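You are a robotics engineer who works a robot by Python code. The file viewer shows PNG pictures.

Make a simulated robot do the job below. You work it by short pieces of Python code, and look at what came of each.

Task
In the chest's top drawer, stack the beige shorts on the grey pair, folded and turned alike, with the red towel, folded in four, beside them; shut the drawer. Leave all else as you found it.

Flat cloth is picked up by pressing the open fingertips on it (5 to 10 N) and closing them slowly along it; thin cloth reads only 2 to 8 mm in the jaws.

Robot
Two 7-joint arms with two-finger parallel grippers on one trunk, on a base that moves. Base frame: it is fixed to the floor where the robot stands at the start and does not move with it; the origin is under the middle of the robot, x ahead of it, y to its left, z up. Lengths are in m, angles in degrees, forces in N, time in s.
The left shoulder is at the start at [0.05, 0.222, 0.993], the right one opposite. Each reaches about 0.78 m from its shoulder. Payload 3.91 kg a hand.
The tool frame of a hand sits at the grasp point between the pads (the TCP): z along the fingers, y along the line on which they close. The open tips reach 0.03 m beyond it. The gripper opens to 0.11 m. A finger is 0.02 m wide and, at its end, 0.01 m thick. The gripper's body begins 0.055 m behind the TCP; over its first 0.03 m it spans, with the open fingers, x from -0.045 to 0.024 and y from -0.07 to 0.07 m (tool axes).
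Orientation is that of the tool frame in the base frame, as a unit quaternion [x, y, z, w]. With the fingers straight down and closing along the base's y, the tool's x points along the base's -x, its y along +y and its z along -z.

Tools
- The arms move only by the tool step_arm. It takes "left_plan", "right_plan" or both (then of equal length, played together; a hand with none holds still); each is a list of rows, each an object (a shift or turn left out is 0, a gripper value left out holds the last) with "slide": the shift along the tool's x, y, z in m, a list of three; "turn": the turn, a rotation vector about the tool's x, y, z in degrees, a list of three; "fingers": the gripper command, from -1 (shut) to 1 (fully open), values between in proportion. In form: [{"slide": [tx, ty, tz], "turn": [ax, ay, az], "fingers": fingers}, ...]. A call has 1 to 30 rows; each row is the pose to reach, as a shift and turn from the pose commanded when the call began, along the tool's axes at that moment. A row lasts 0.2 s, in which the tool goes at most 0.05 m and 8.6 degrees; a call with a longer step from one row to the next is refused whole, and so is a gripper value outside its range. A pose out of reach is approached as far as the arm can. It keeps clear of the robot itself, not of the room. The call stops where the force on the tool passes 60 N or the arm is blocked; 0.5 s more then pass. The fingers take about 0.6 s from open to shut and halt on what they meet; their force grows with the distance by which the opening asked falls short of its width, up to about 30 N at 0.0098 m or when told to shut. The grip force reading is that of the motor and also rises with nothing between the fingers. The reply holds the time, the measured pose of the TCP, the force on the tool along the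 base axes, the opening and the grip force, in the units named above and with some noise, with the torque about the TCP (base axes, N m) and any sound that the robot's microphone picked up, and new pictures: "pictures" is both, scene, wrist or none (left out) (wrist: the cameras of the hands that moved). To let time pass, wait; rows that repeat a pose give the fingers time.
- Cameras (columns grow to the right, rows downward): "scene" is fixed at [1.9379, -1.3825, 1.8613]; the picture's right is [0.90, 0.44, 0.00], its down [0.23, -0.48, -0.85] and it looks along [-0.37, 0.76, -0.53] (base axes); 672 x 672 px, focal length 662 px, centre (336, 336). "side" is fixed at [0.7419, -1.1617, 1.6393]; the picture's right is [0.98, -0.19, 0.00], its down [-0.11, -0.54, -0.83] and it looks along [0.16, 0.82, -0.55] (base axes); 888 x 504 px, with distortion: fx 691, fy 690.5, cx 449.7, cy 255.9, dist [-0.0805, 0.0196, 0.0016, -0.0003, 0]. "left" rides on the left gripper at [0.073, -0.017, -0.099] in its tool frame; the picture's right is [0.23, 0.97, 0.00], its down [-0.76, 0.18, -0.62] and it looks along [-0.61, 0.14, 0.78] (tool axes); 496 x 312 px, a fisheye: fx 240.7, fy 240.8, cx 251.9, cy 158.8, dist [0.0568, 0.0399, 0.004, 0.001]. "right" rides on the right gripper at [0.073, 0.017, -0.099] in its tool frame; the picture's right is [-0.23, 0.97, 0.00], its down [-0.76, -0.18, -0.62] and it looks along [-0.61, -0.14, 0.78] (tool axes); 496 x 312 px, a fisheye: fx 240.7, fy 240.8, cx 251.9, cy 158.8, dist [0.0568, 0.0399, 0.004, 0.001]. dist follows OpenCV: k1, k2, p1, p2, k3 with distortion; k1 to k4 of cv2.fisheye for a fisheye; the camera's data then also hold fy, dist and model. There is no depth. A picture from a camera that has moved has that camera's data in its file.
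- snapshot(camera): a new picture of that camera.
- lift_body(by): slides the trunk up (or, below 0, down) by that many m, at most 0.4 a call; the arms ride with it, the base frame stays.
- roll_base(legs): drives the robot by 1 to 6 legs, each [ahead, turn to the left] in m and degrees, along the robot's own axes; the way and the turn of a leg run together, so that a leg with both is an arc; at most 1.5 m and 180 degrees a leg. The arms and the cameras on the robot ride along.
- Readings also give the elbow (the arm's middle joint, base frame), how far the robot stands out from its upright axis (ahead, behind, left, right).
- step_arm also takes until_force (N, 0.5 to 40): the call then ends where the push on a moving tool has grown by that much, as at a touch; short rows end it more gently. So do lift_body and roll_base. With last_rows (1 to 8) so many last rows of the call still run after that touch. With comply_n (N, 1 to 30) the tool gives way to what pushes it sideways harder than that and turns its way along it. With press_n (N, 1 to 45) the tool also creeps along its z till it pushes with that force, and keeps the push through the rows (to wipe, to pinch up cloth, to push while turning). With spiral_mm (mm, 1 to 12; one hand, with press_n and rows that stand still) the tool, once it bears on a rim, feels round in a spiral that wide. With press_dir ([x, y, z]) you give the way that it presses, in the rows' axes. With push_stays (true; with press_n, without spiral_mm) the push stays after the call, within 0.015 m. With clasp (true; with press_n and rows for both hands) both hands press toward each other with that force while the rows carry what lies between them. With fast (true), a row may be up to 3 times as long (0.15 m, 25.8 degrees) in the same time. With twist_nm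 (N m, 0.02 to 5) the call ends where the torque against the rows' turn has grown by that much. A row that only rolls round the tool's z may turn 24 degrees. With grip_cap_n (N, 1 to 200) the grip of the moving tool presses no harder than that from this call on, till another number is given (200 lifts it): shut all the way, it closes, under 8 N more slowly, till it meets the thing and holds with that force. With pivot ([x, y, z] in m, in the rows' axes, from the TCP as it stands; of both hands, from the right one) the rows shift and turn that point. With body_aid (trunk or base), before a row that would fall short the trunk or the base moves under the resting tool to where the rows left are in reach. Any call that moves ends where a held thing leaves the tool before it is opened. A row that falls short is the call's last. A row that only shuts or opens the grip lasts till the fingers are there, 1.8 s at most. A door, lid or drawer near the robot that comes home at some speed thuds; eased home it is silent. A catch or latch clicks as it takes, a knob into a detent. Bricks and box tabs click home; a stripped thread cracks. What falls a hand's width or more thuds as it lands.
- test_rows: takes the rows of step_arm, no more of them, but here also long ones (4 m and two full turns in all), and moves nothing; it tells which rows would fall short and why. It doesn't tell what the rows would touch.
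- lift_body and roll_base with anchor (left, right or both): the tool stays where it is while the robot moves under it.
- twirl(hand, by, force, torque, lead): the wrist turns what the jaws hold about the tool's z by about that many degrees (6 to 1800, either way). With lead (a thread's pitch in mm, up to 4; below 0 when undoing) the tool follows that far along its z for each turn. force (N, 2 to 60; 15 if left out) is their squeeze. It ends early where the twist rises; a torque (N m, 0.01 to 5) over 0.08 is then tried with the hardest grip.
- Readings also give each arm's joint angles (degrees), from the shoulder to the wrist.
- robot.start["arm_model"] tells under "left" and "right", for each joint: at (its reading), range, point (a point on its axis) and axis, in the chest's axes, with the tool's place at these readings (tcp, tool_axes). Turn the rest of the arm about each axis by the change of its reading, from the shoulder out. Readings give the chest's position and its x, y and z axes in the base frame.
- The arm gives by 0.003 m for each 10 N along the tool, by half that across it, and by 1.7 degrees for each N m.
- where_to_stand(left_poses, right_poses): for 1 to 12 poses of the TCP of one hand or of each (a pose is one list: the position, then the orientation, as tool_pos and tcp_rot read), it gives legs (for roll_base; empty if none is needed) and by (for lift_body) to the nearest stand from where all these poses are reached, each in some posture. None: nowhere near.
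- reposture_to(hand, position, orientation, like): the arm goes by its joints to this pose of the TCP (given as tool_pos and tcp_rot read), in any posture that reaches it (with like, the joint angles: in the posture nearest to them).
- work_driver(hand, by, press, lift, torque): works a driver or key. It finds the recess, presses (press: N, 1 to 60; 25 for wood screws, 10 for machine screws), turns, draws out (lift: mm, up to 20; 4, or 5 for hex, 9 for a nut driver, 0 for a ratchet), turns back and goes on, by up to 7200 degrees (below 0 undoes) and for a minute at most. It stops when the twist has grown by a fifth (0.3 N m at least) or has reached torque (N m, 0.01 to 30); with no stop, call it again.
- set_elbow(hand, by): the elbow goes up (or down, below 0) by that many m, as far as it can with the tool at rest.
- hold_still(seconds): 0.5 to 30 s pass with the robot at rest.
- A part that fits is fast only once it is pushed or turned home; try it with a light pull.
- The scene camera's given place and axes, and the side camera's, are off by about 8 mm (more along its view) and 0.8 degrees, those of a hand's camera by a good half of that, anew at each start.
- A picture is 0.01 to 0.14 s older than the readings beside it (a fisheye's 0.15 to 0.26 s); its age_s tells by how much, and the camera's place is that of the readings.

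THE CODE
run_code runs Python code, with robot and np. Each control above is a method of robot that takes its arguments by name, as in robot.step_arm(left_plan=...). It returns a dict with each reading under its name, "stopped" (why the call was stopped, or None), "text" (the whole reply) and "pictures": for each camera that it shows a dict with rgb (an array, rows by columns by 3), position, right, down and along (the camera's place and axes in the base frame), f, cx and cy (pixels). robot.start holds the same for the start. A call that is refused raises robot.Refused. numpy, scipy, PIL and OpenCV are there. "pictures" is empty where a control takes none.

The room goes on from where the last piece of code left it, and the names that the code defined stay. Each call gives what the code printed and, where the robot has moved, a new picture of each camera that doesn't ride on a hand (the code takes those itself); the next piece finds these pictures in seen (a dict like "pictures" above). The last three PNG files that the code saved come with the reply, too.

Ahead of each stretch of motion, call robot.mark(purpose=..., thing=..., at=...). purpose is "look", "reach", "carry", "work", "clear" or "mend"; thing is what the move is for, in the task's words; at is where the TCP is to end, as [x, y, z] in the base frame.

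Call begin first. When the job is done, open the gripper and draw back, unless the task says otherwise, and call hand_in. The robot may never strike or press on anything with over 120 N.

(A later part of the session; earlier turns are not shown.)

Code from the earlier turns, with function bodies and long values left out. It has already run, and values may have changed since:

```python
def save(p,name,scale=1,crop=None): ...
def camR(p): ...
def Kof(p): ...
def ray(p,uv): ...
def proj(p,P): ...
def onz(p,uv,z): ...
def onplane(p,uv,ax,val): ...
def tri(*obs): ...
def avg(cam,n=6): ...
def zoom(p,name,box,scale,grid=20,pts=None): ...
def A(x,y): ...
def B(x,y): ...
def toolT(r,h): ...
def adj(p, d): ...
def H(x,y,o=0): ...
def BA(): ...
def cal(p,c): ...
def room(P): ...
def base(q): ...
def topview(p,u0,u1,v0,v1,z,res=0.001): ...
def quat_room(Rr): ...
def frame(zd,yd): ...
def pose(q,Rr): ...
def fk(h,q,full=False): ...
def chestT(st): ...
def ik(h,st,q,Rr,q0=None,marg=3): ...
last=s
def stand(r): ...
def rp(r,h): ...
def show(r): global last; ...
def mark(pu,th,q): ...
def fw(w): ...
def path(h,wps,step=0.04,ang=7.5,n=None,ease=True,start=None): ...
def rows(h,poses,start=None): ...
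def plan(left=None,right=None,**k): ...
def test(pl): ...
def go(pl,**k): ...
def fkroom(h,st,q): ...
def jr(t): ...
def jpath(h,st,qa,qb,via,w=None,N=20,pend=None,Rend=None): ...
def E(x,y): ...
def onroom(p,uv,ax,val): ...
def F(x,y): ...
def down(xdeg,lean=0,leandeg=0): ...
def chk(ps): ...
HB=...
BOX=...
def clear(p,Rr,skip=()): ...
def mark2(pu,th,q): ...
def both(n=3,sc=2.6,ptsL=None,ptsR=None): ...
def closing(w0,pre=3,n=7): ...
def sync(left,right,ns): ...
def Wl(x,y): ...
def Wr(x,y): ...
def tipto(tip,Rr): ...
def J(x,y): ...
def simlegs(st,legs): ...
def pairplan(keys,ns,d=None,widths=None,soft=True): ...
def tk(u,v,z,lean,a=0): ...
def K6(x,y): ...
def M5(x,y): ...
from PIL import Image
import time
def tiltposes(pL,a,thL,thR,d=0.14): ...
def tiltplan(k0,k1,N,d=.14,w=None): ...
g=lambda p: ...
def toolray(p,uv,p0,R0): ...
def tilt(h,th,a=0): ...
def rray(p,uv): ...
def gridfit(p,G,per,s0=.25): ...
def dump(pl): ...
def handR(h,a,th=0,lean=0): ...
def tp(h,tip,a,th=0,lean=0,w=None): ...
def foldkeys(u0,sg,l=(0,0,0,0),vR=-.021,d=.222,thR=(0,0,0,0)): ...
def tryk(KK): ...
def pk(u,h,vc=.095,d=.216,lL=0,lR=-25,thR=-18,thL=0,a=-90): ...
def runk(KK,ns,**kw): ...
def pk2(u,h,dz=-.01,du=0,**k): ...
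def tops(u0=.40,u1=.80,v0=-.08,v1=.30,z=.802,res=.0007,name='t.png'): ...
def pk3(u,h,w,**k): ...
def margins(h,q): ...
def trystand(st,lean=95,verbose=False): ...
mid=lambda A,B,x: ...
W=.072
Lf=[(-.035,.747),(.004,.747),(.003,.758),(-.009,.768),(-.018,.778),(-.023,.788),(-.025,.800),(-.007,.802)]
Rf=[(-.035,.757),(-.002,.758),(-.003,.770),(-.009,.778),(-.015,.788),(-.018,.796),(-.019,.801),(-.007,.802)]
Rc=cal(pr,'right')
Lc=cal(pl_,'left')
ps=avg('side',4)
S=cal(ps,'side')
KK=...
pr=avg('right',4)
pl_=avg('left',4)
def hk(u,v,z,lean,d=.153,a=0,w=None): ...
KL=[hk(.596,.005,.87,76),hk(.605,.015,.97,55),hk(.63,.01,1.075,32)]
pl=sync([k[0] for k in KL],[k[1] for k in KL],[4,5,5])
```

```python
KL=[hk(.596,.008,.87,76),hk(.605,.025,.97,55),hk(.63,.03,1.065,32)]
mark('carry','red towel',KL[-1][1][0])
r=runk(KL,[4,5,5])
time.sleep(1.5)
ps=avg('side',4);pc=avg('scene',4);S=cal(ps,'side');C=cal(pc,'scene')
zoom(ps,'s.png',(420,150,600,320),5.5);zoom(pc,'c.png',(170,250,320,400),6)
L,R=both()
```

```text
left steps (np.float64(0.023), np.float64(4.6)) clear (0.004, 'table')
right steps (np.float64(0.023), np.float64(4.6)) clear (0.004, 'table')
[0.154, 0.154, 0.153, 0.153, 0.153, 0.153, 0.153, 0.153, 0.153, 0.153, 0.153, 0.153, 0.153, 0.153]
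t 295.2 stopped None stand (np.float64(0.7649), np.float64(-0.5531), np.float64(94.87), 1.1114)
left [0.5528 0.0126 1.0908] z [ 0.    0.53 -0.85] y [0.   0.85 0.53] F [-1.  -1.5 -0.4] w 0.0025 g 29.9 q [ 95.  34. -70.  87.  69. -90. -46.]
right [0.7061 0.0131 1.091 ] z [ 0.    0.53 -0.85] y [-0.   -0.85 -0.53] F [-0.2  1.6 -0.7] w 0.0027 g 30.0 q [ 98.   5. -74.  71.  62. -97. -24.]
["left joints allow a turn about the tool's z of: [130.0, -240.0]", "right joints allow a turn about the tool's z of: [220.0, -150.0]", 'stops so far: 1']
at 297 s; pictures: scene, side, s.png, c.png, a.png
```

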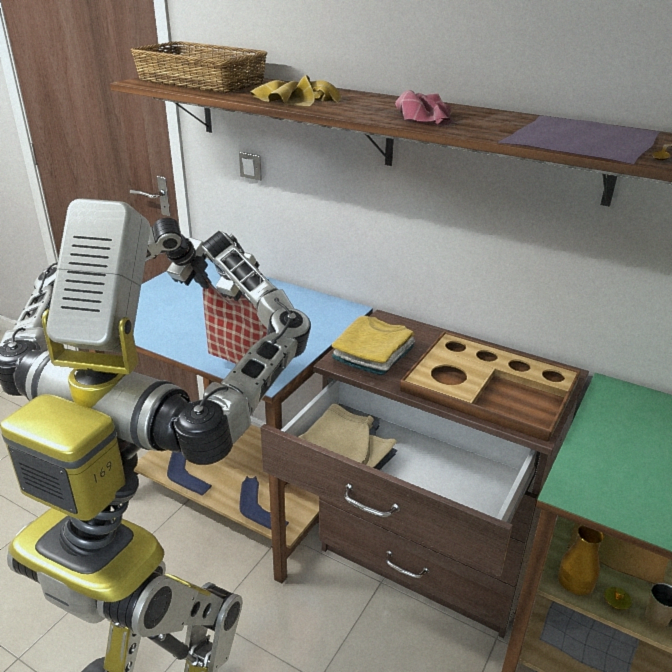

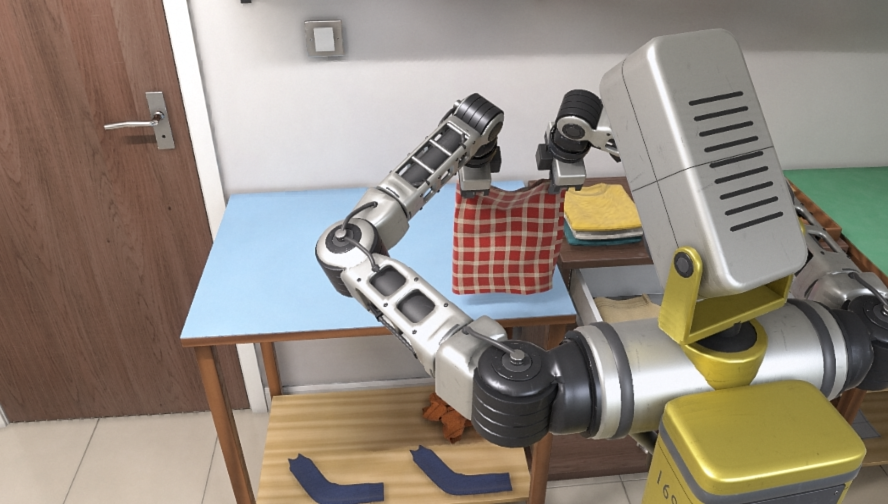

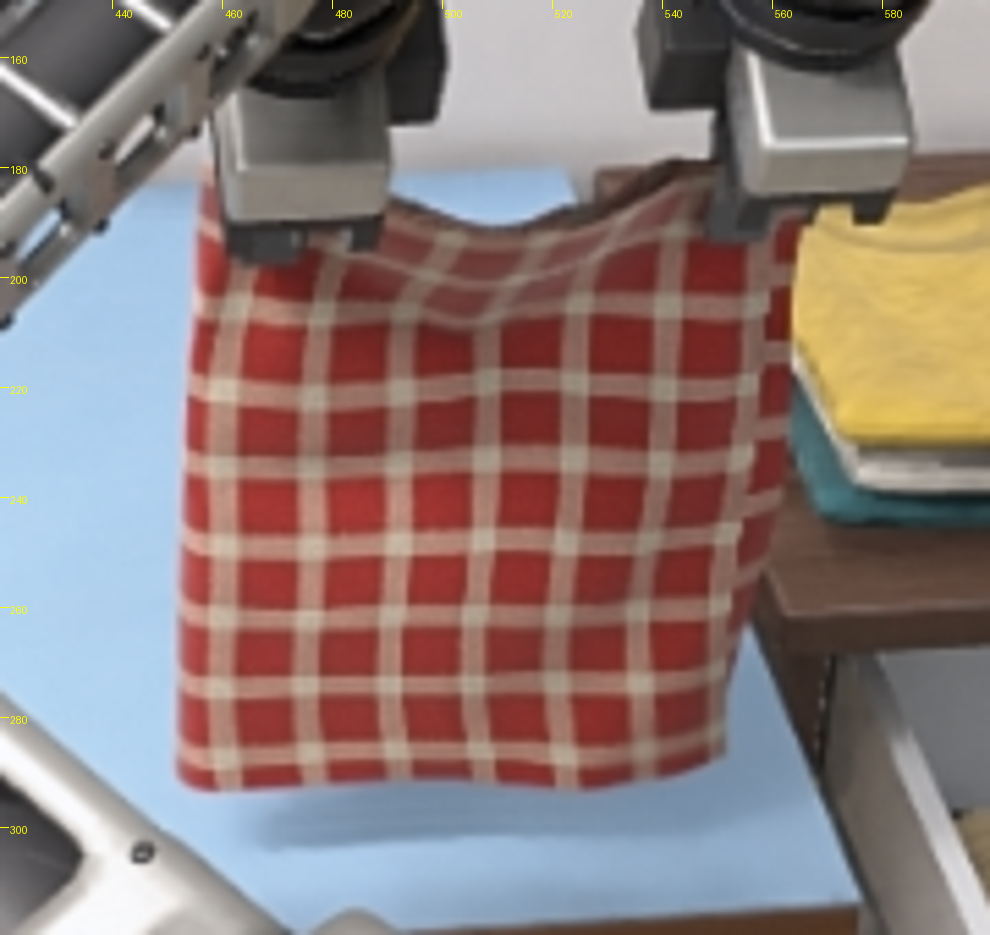

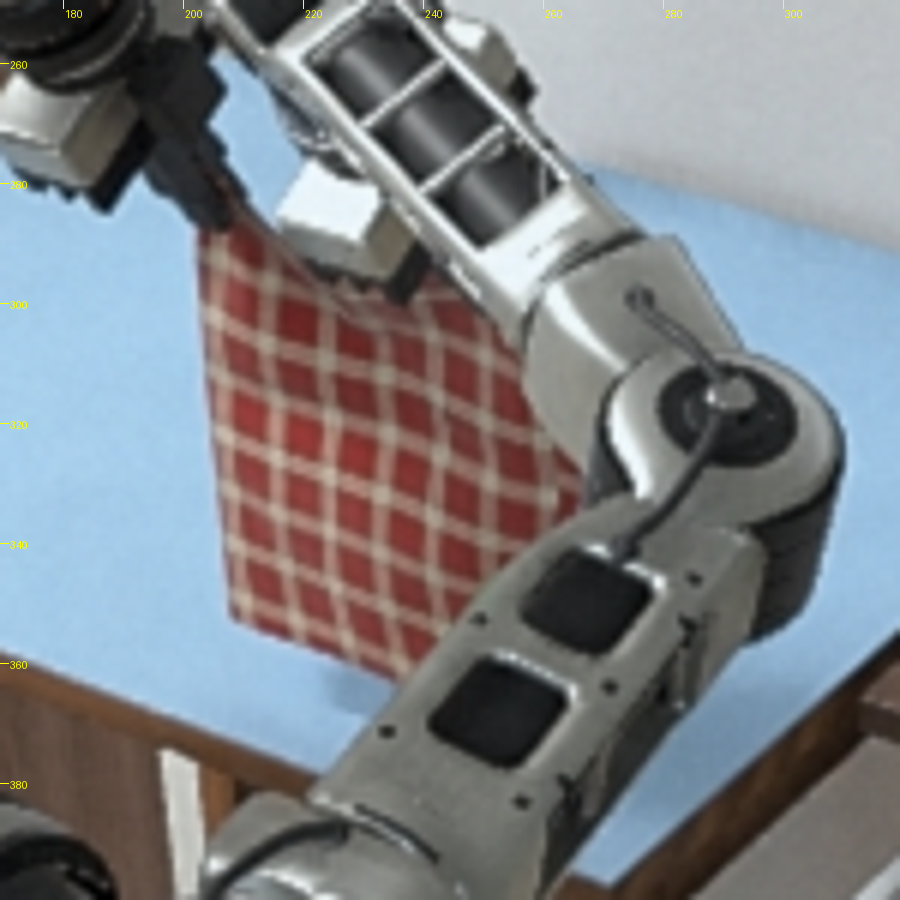

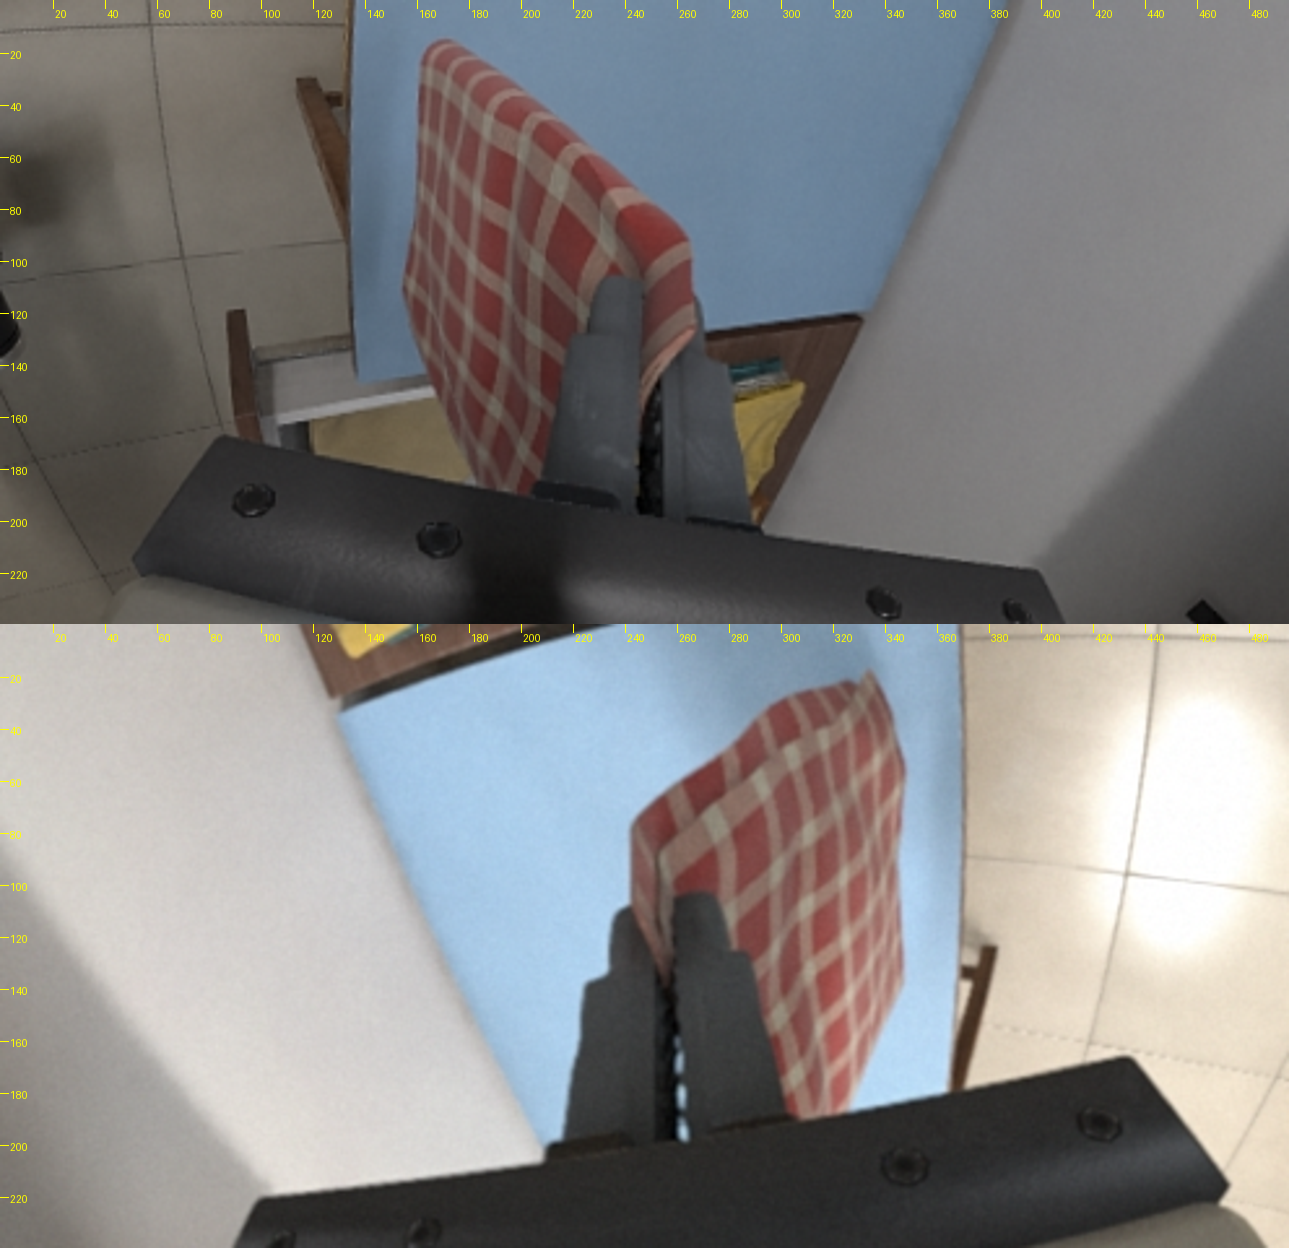

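```python
Lc=cal(L,'left');Rc=cal(R,'right')
for nm,o in(('bottom left',[(S,(453,292)),(C,(208,352))]),('bottom right',[(S,(551,286)),(Rc,(334,17))])):
    Y,e=tri(*o);print(nm,room(Y).round(3),e)
st=stand(last);legs=[[0,-90],[.385,0],[.11,85.1]];print(simlegs(st,legs))
KL=[hk(.745,-.08,1.055,27,d=.157,a=4.9)]
mark('carry','red towel',KL[-1][1][0])
r=runk(KL,[7])
if r and not r['stopped']:
    mark('carry','red towel',[1.32,.02,1.08])
    r=robot.roll_base(legs=legs);show(r)
    time.sleep(1.5)
    L,R=both()
```

```text
bottom left [0.529 0.034 0.843] [0.0012, 0.0012]
bottom right [0.726 0.041 0.84 ] [0.0006, 0.0006]
[(np.float64(0.765), np.float64(-0.553), np.float64(4.9)), (np.float64(1.149), np.float64(-0.52), np.float64(4.9)), (np.float64(1.216), np.float64(-0.447), np.float64(90.0))]
left steps (np.float64(0.023), np.float64(1.0)) clear (0.248, 'table')
right steps (np.float64(0.022), np.float64(1.0)) clear (0.248, 'table')
[0.154, 0.154, 0.155, 0.155, 0.156, 0.156, 0.157]
t 299.9 stopped None stand (np.float64(0.7649), np.float64(-0.5531), np.float64(94.87), 1.1086)
left [ 0.6687 -0.1001  1.0814] z [-0.04  0.45 -0.89] y [-0.08  0.89  0.46] F [-0.5  0.2 -0.6] w 0.0025 g 30.1 q [ 101.   24.  -75.  105.   78. -102.  -12.]
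right [ 0.825  -0.0855  1.0808] z [-0.04  0.45 -0.89] y [ 0.07 -0.89 -0.46] F [-0.5  1.8  0.3] w 0.0027 g 29.7 q [ 100.   33.  -74.  110.   78. -101.  -16.]
["left joints allow a turn about the tool's z of: [160.0, -190.0]", "right joints allow a turn about the tool's z of: [190.0, -150.0]", 'stops so far: 1']
t 309.8 stopped None stand (np.float64(1.2126), np.float64(-0.4342), np.float64(91.27), 1.1086)
left [1.1451 0.0167 1.0817] z [-0.01  0.45 -0.89] y [-0.02  0.89  0.46] F [ 1.1 -1.2 -0.4] w 0.0025 g 30.0 q [ 101.   24.  -75.  105.   78. -102.  -12.]
right [1.3012 0.0215 1.081 ] z [-0.02  0.45 -0.89] y [ 0.03 -0.89 -0.46] F [-2.  -0.3  0.4] w 0.0027 g 29.9 q [ 100.   33.  -73.  110.   78. -101.  -17.]
['stops so far: 1']
at 310 s; pictures: scene, side, a.png
```

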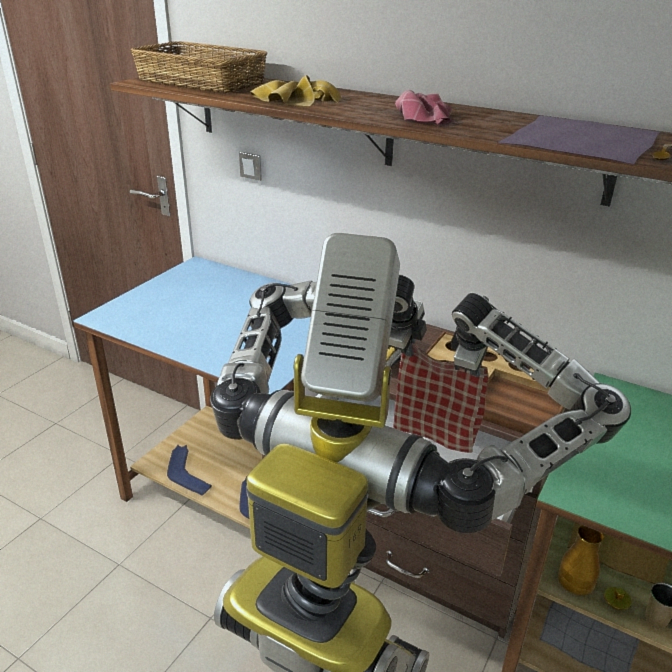

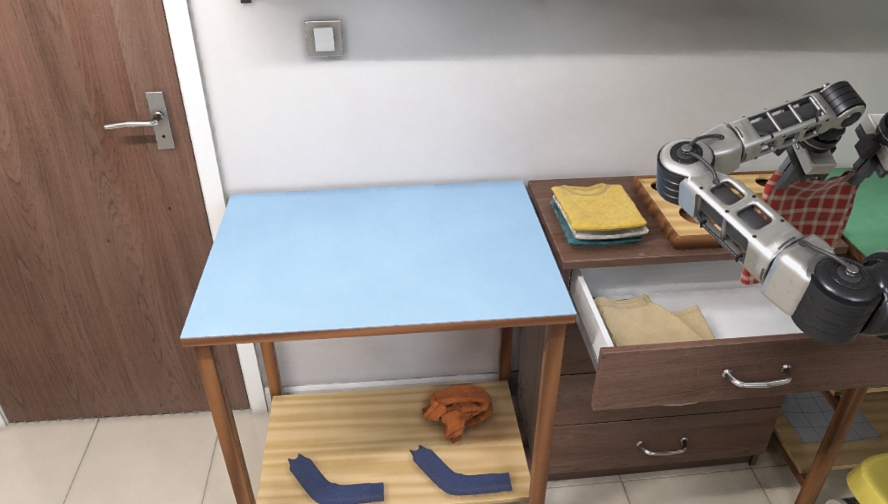

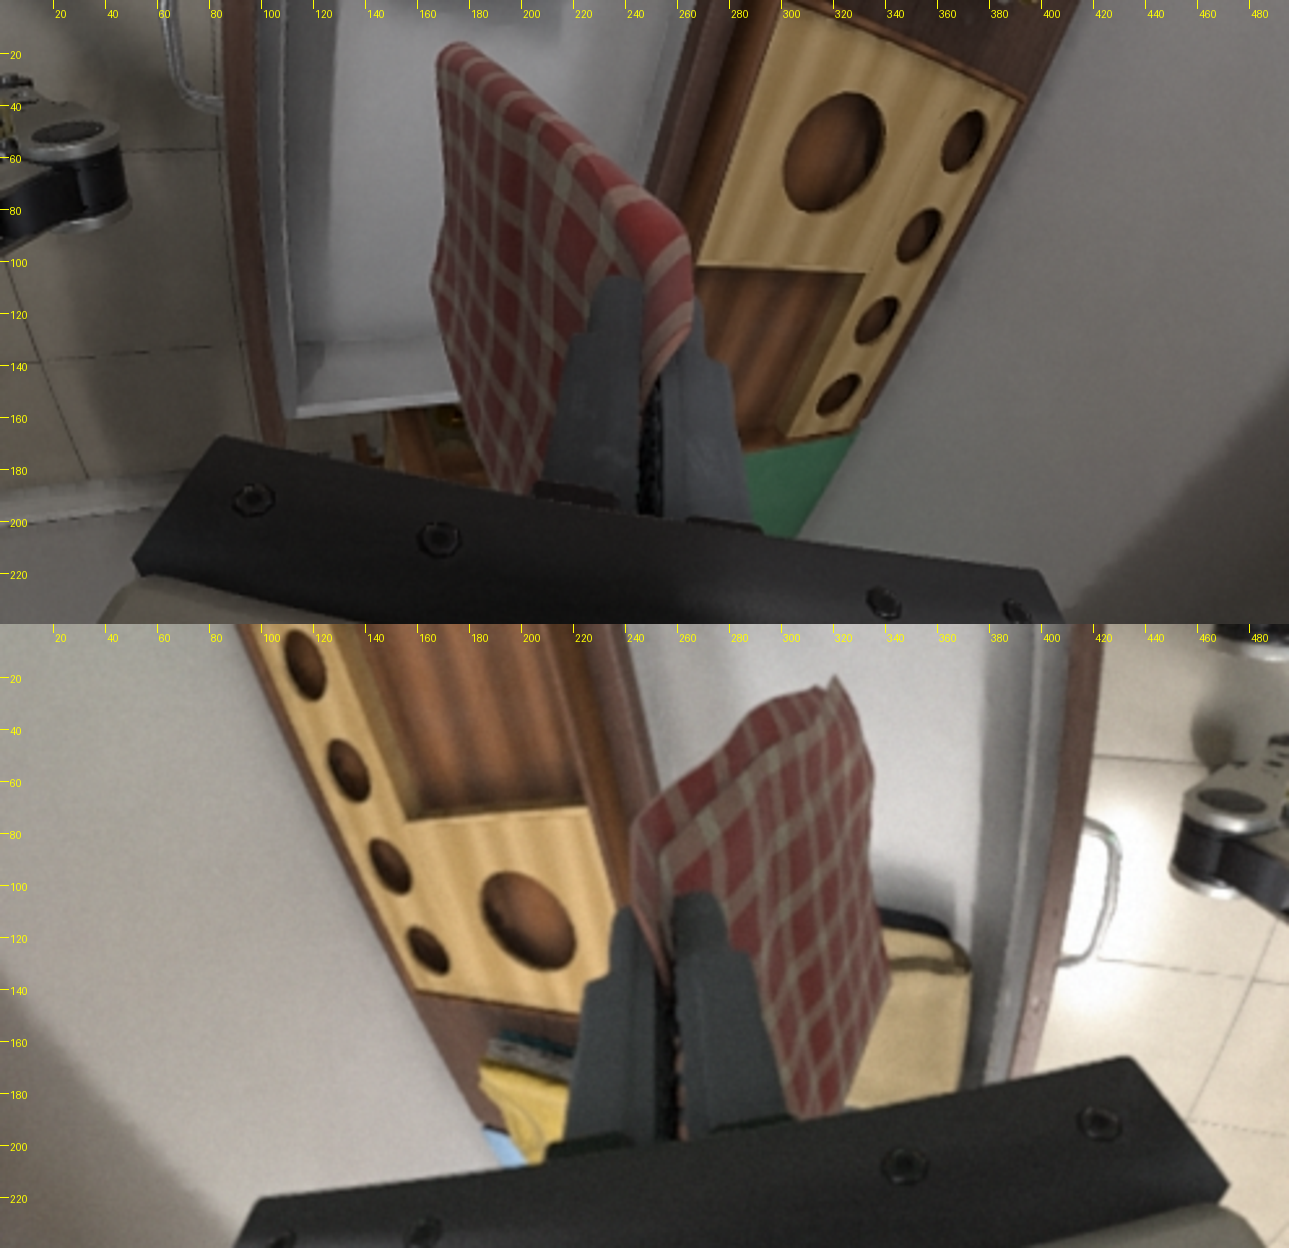

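```python
L=avg('left',4);R=avg('right',4);Lc=cal(L,'left');Rc=cal(R,'right')
print('panel outer top',onroom(Lc,[(85,5),(87,80),(99,165)],2,.776).round(3).tolist(),onroom(Rc,[(424,10),(419,70),(401,160)],2,.776).round(3).tolist())
print('panel inner top',onroom(Lc,[(98,5),(99,80),(109,165)],2,.776).round(3).tolist(),onroom(Rc,[(411,10),(406,70),(392,160)],2,.776).round(3).tolist())
print('floor front',onroom(Lc,[(129,5),(125,130)],2,.649).round(3).tolist(),onroom(Rc,[(378,10),(373,120)],2,.649).round(3).tolist())
print('top edge',onroom(Lc,[(276,3),(252,65)],2,.798).round(3).tolist(),onroom(Rc,[(233,3),(250,62)],2,.798).round(3).tolist())
a=topview(Lc,.95,1.5,-.17,.3,.649,.001);b=topview(Rc,.85,1.4,-.17,.3,.649,.001)
im=Image.new('RGB',(a.width*2,a.height));im.paste(a,(0,0));im.paste(b,(a.width,0));im.save('t.png')
z0=.649
def dk(v,h,lean=28,w=None,u=1.238,d=.158,a=0): return hk(u,v,z0+h,lean,d=d,a=a,w=w)
KA=[dk(.022,.25,26)];KB=[dk(.052,.212),dk(.11,.158,29),dk(.163,.105,32)];KC=[dk(.137,.08,32),dk(.104,.048,31),dk(.09,.024,30)]
KD=[dk(.088,.016,30),dk(.084,.020,29,.018),dk(.055,.028,23,.018),dk(.05,.12,15,.03)]
for k in KA+KB+KC+KD:print(k[0][0].round(3),clear(*k[0][:2]),clear(*k[1][:2]))
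t=tryk(KA+KB+KC+KD);print(HB)
```

```text
panel outer top [[1.122, -0.09, 0.776], [1.233, -0.092, 0.776], [1.41, -0.092, 0.776]] [[1.317, -0.089, 0.776], [1.23, -0.09, 0.776], [1.048, -0.087, 0.776]]
panel inner top [[1.122, -0.073, 0.776], [1.234, -0.074, 0.776], [1.413, -0.072, 0.776]] [[1.317, -0.072, 0.776], [1.228, -0.071, 0.776], [1.045, -0.069, 0.776]]
floor front [[1.134, -0.025, 0.649], [1.417, -0.032, 0.649]] [[1.299, -0.023, 0.649], [1.052, -0.02, 0.649]]
top edge [[1.076, 0.193, 0.798], [1.191, 0.181, 0.798]] [[1.356, 0.192, 0.798], [1.25, 0.188, 0.798]]
[1.159 0.009 0.926] (0.128, 'front') (0.128, 'front')
[1.159 0.038 0.887] (0.122, 'front') (0.122, 'front')
[1.159 0.095 0.833] (0.05, 'chest') (0.05, 'chest')
[1.159 0.147 0.779] (0.002, 'chest') (0.002, 'chest')
[1.159 0.121 0.754] (0.032, 'chest') (0.032, 'chest')
[1.159 0.089 0.723] (0.048, 'front') (0.025, 'rw')
[1.159 0.075 0.699] (0.029, 'fw') (0.006, 'rw')
[1.159 0.073 0.691] (0.022, 'fw') (0.006, 'rw')
[1.159 0.069 0.695] (0.024, 'fw') (0.006, 'rw')
[1.159 0.043 0.705] (0.015, 'fw') (0.015, 'fw')
[1.159 0.042 0.798] (0.069, 'front') (0.069, 'front')
   left [1.16 0.01 0.93] [ 85.  25. -87. 113.  60. -90.  -5.] 0.0 0.0
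   left [1.16 0.04 0.89] [ 82.  25. -91. 107.  54. -84.  -7.] 0.0 0.0
   left [1.16 0.1  0.83] [ 77.  20. -94.  90.  49. -73. -14.] 0.0 0.0
   left [1.16 0.15 0.78] [ 72.  14. -96.  72.  45. -62. -19.] 0.0 0.0
   left [1.16 0.12 0.75] [ 70.  16. -98.  77.  41. -62. -13.] 0.0 0.0
   left [1.16 0.09 0.72] [  66.   17. -100.   81.   36.  -62.   -9.] 0.0 0.0
   left [1.16 0.08 0.7 ] [  63.   17. -101.   80.   34.  -61.   -7.] 0.0 0.0
   left [1.16 0.07 0.69] [  63.   16. -101.   79.   34.  -61.   -7.] 0.0 0.0
   left [1.16 0.07 0.7 ] [  63.   17. -101.   80.   35.  -62.   -7.] 0.0 0.0
   left [1.16 0.04 0.7 ] [  64.   18. -100.   85.   42.  -66.   -9.] 0.0 0.0
   left [1.16 0.04 0.8 ] [ 73.  21. -92.  92.  60. -78. -16.] 0.0 0.0
   right [1.32 0.01 0.93] [ 83.  39. -85. 120.  60. -90.  -8.] 0.0 0.0
   right [1.32 0.04 0.89] [ 79.  38. -88. 114.  53. -83. -10.] 0.0 0.0
   right [1.32 0.1  0.83] [ 75.  33. -91.  98.  48. -73. -17.] 0.0 0.0
   right [1.32 0.15 0.78] [ 71.  26. -93.  81.  44. -61. -20.] 0.0 0.0
   right [1.32 0.12 0.75] [ 67.  28. -95.  85.  39. -61. -16.] 0.0 0.0
   right [1.32 0.09 0.72] [ 63.  29. -96.  88.  34. -62. -11.] 0.0 0.0
   right [1.32 0.08 0.7 ] [ 61.  29. -97.  88.  32. -60.  -9.] 0.0 0.0
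   right [1.32 0.07 0.69] [ 60.  28. -98.  87.  31. -60.  -9.] 0.0 0.0
   right [1.32 0.07 0.7 ] [ 61.  29. -97.  88.  33. -61.  -9.] 0.0 0.0
   right [1.32 0.04 0.7 ] [ 62.  31. -97.  93.  40. -65. -11.] 0.0 0.0
   right [1.32 0.04 0.8 ] [ 72.  33. -90.  99.  59. -77. -19.] 0.0 0.0
11 rows: every row is in reach
[[-0.045 -0.07  -0.055]
 [-0.045 -0.07  -0.12 ]
 [-0.045  0.07  -0.055]
 [-0.045  0.07  -0.12 ]
 [ 0.024 -0.07  -0.055]
 [ 0.024 -0.07  -0.12 ]
 [ 0.024  0.07  -0.055]
 [ 0.024  0.07  -0.12 ]
 [-0.01  -0.035  0.03 ]
 [-0.01   0.035  0.03 ]
 [ 0.01  -0.035  0.03 ]
 [ 0.01   0.035  0.03 ]
 [ 0.1   -0.04  -0.08 ]
 [ 0.1   -0.04  -0.12 ]
 [ 0.1    0.04  -0.08 ]
 [ 0.1    0.04  -0.12 ]]
at 310 s; pictures: scene, side, t.png
```

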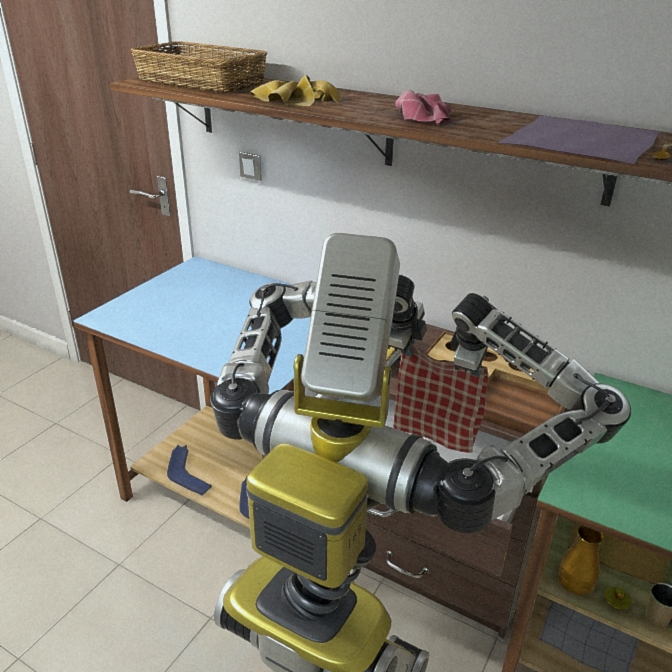

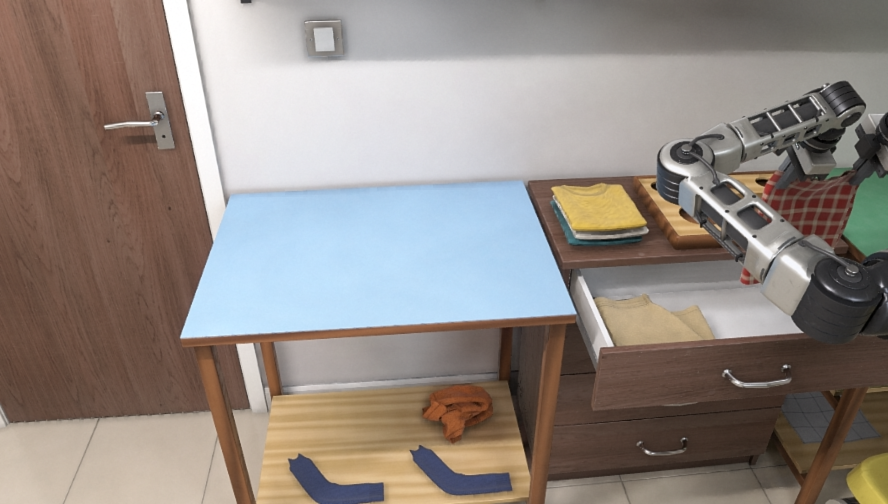

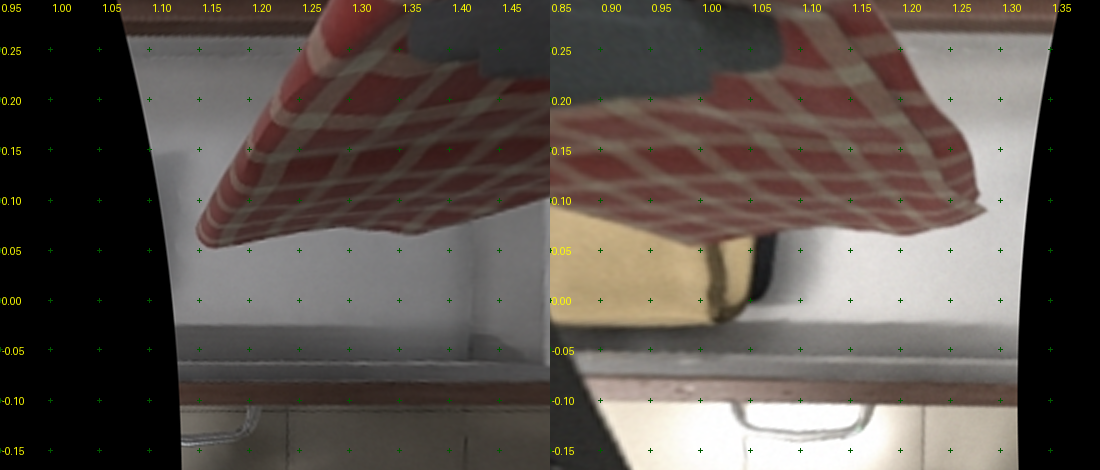

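```python
BOX['fw']=([0.83,-0.075,0.64],[1.437,-0.058,0.746]);BOX['front']=([0.8,-0.091,0.62],[1.467,-0.072,0.777]);BOX['chest']=([0.787,0.187,0.775],[1.478,0.585,0.799])
def dk(v,h,lean=28,w=None,u=1.231,d=.158,a=0): return hk(u,v,z0+h,lean,d=d,a=a,w=w)
KAB=[dk(.026,.26,26),dk(.052,.213,27),dk(.11,.158,29),dk(.162,.106,32)]
mark('carry','red towel',KAB[-1][1][0])
r=runk(KAB,[6,4,4,4])
ps=avg('side',4);S=cal(ps,'side')
zoom(ps,'s.png',(660,200,888,360),4.5)
L,R=tops(1.02,1.45,-.09,.28,.651,.0008)
```

```text
left steps (np.float64(0.031), np.float64(0.8)) clear (0.001, 'chest')
right steps (np.float64(0.031), np.float64(0.8)) clear (0.001, 'chest')
[0.157, 0.157, 0.157, 0.158, 0.158, 0.158, 0.158, 0.158, 0.158, 0.158, 0.158, 0.158, 0.158, 0.158, 0.158, 0.158, 0.158, 0.158]
t 314.5 stopped None stand (np.float64(1.2125), np.float64(-0.4342), np.float64(91.27), 1.1082)
left [1.1521 0.1455 0.7799] z [ 0.    0.53 -0.85] y [0.   0.85 0.53] F [1.6 0.3 0.3] w 0.0025 g 29.6 q [ 72.  15. -94.  72.  44. -62. -20.]
right [1.3106 0.1458 0.7801] z [-0.    0.53 -0.85] y [ 0.   -0.85 -0.53] F [-2.   0.4  0.4] w 0.0027 g 30.2 q [ 71.  26. -93.  80.  44. -61. -20.]
["left joints allow a turn about the tool's z of: [170.0, -250.0]", "right joints allow a turn about the tool's z of: [260.0, -180.0]", 'stops so far: 1']
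at 315 s; pictures: scene, side, s.png, a.png, t.png
```

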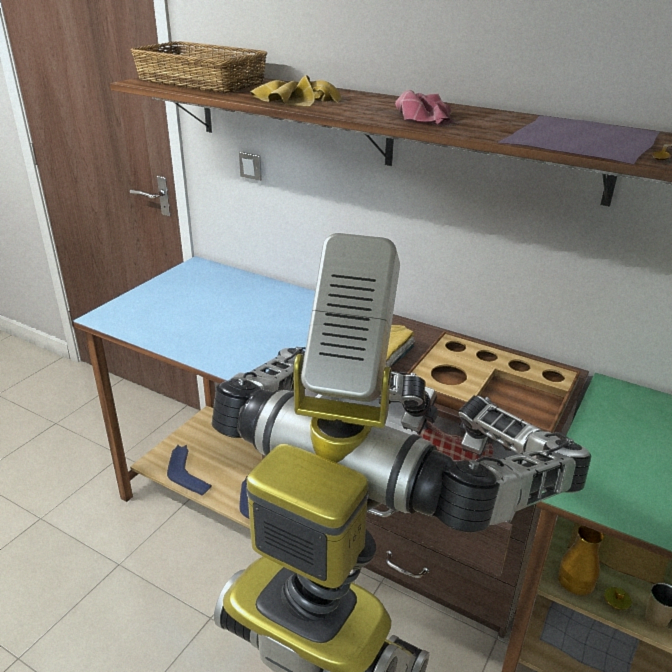

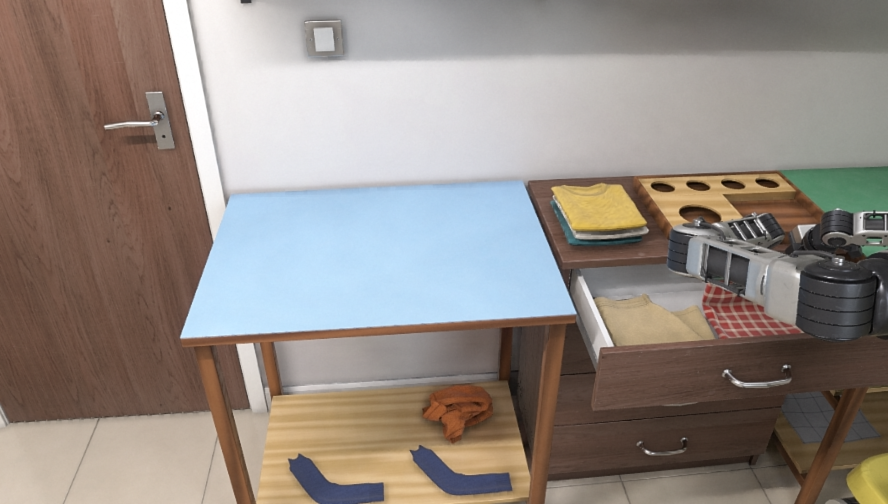

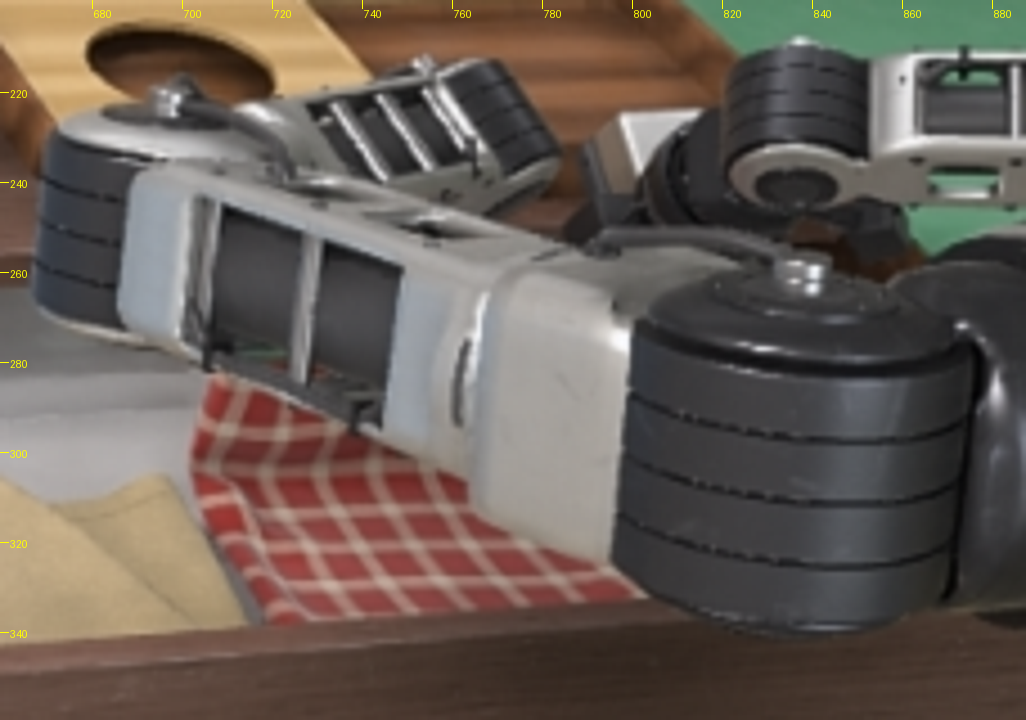

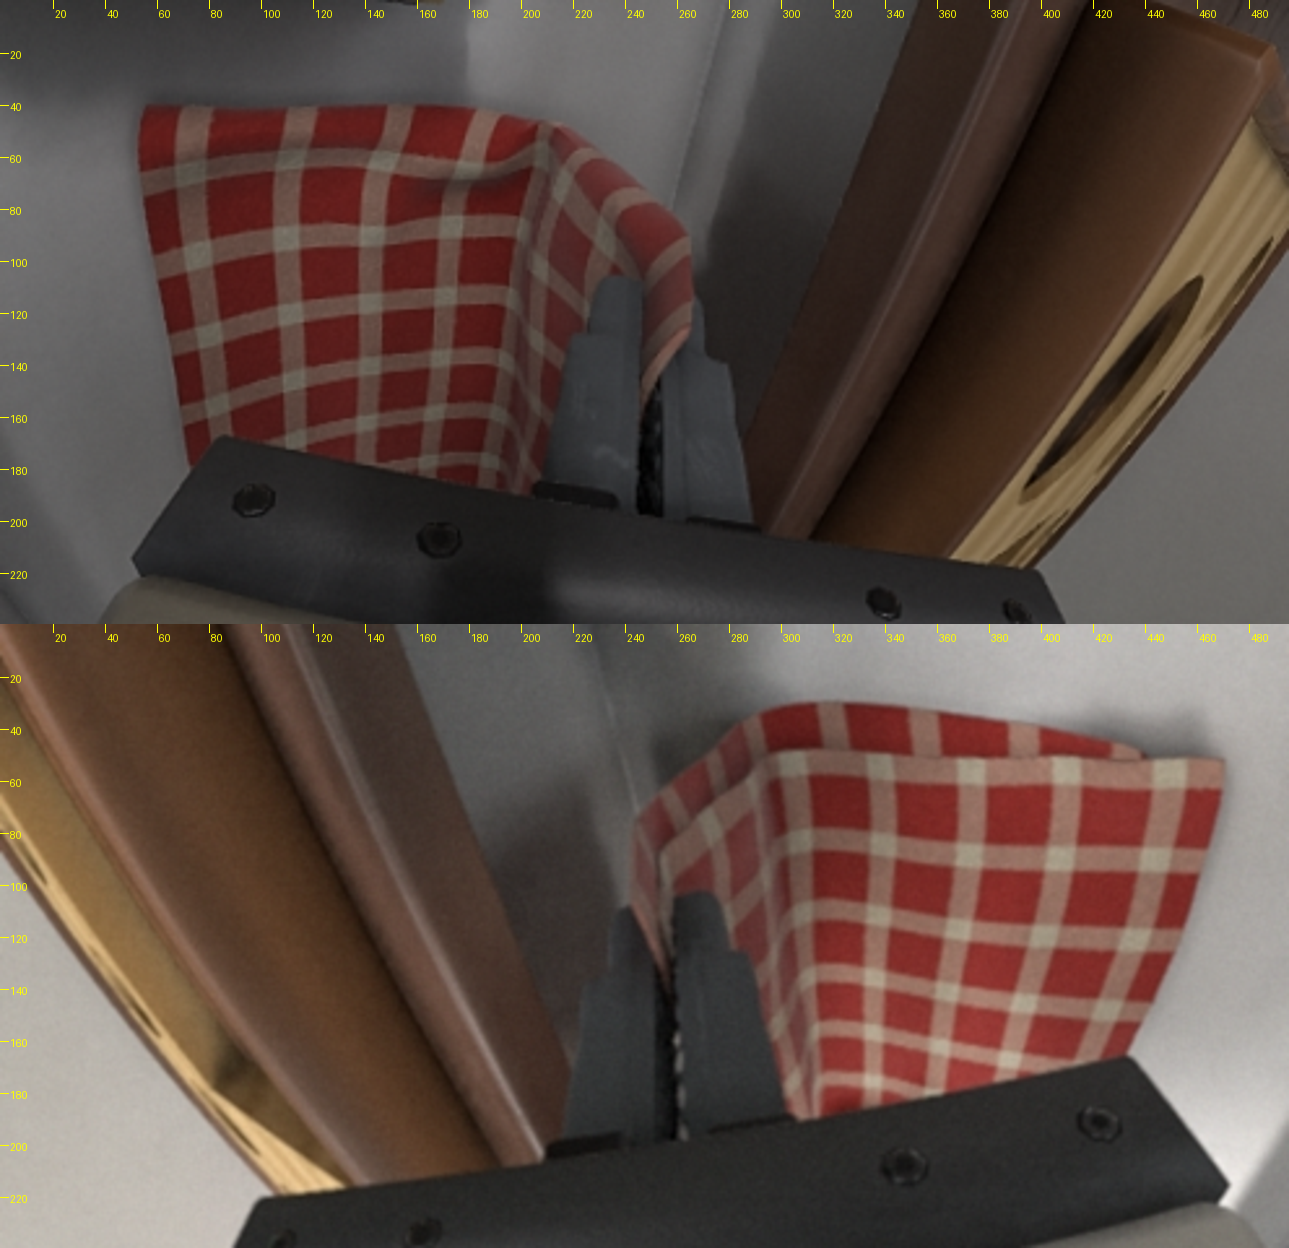

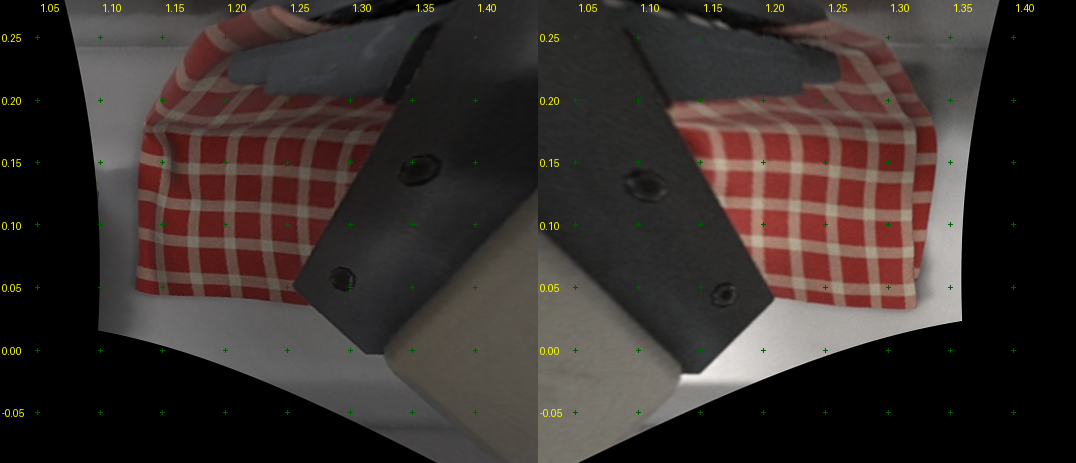

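```python
KC=[dk(.135,.081,31,u=1.229,a=-2),dk(.100,.050,29,u=1.227,a=-4),dk(.083,.025,27,u=1.226,a=-5)]
KD=[dk(.081,.017,26,u=1.226,a=-5),dk(.078,.020,25,.018,u=1.226,a=-5),dk(.054,.030,18,.018,u=1.226,a=-4),dk(.05,.13,12,.03,u=1.226,a=-2)]
for k in KC+KD:print(k[0][0].round(3),clear(*k[0][:2]),clear(*k[1][:2]))
mark('work','red towel',KC[-1][1][0])
r=runk(KC,[3,3,3])
ps=avg('side',4);S=cal(ps,'side')
zoom(ps,'s.png',(660,240,860,360),5)
L,R=tops(1.05,1.40,-.05,.24,.655,.0006)
```

```text
[1.15  0.122 0.756] (0.033, 'chest') (0.036, 'chest')
[1.147 0.091 0.725] (0.045, 'front') (0.037, 'front')
[1.146 0.076 0.701] (0.026, 'fw') (0.016, 'front')
[1.146 0.075 0.693] (0.023, 'fw') (0.013, 'fw')
[1.146 0.072 0.696] (0.024, 'fw') (0.014, 'fw')
[1.147 0.05  0.708] (0.018, 'fw') (0.011, 'fw')
[1.147 0.047 0.808] (0.08, 'front') (0.075, 'fw')
left steps (np.float64(0.016), np.float64(0.9)) clear (0.01, 'chest')
right steps (np.float64(0.017), np.float64(0.9)) clear (0.01, 'chest')
[0.158, 0.158, 0.158, 0.158, 0.158, 0.158, 0.158, 0.158, 0.158]
t 316.8 stopped None stand (np.float64(1.2125), np.float64(-0.4342), np.float64(91.27), 1.1078)
left [1.1468 0.0772 0.7011] z [ 0.04  0.45 -0.89] y [0.07 0.89 0.45] F [ 0.4 -0.2 -0.6] w 0.0025 g 29.9 q [ 64.  19. -99.  79.  41. -58. -17.]
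right [1.3032 0.0613 0.7007] z [ 0.04  0.45 -0.89] y [-0.08 -0.89 -0.46] F [-2.7  0.  -0.5] w 0.0027 g 29.6 q [ 61.  26. -96.  88.  35. -66.  -6.]
["left joints allow a turn about the tool's z of: [180.0, -240.0]", "right joints allow a turn about the tool's z of: [230.0, -200.0]", 'stops so far: 1']
at 317 s; pictures: scene, side, s.png, a.png, t.png
```

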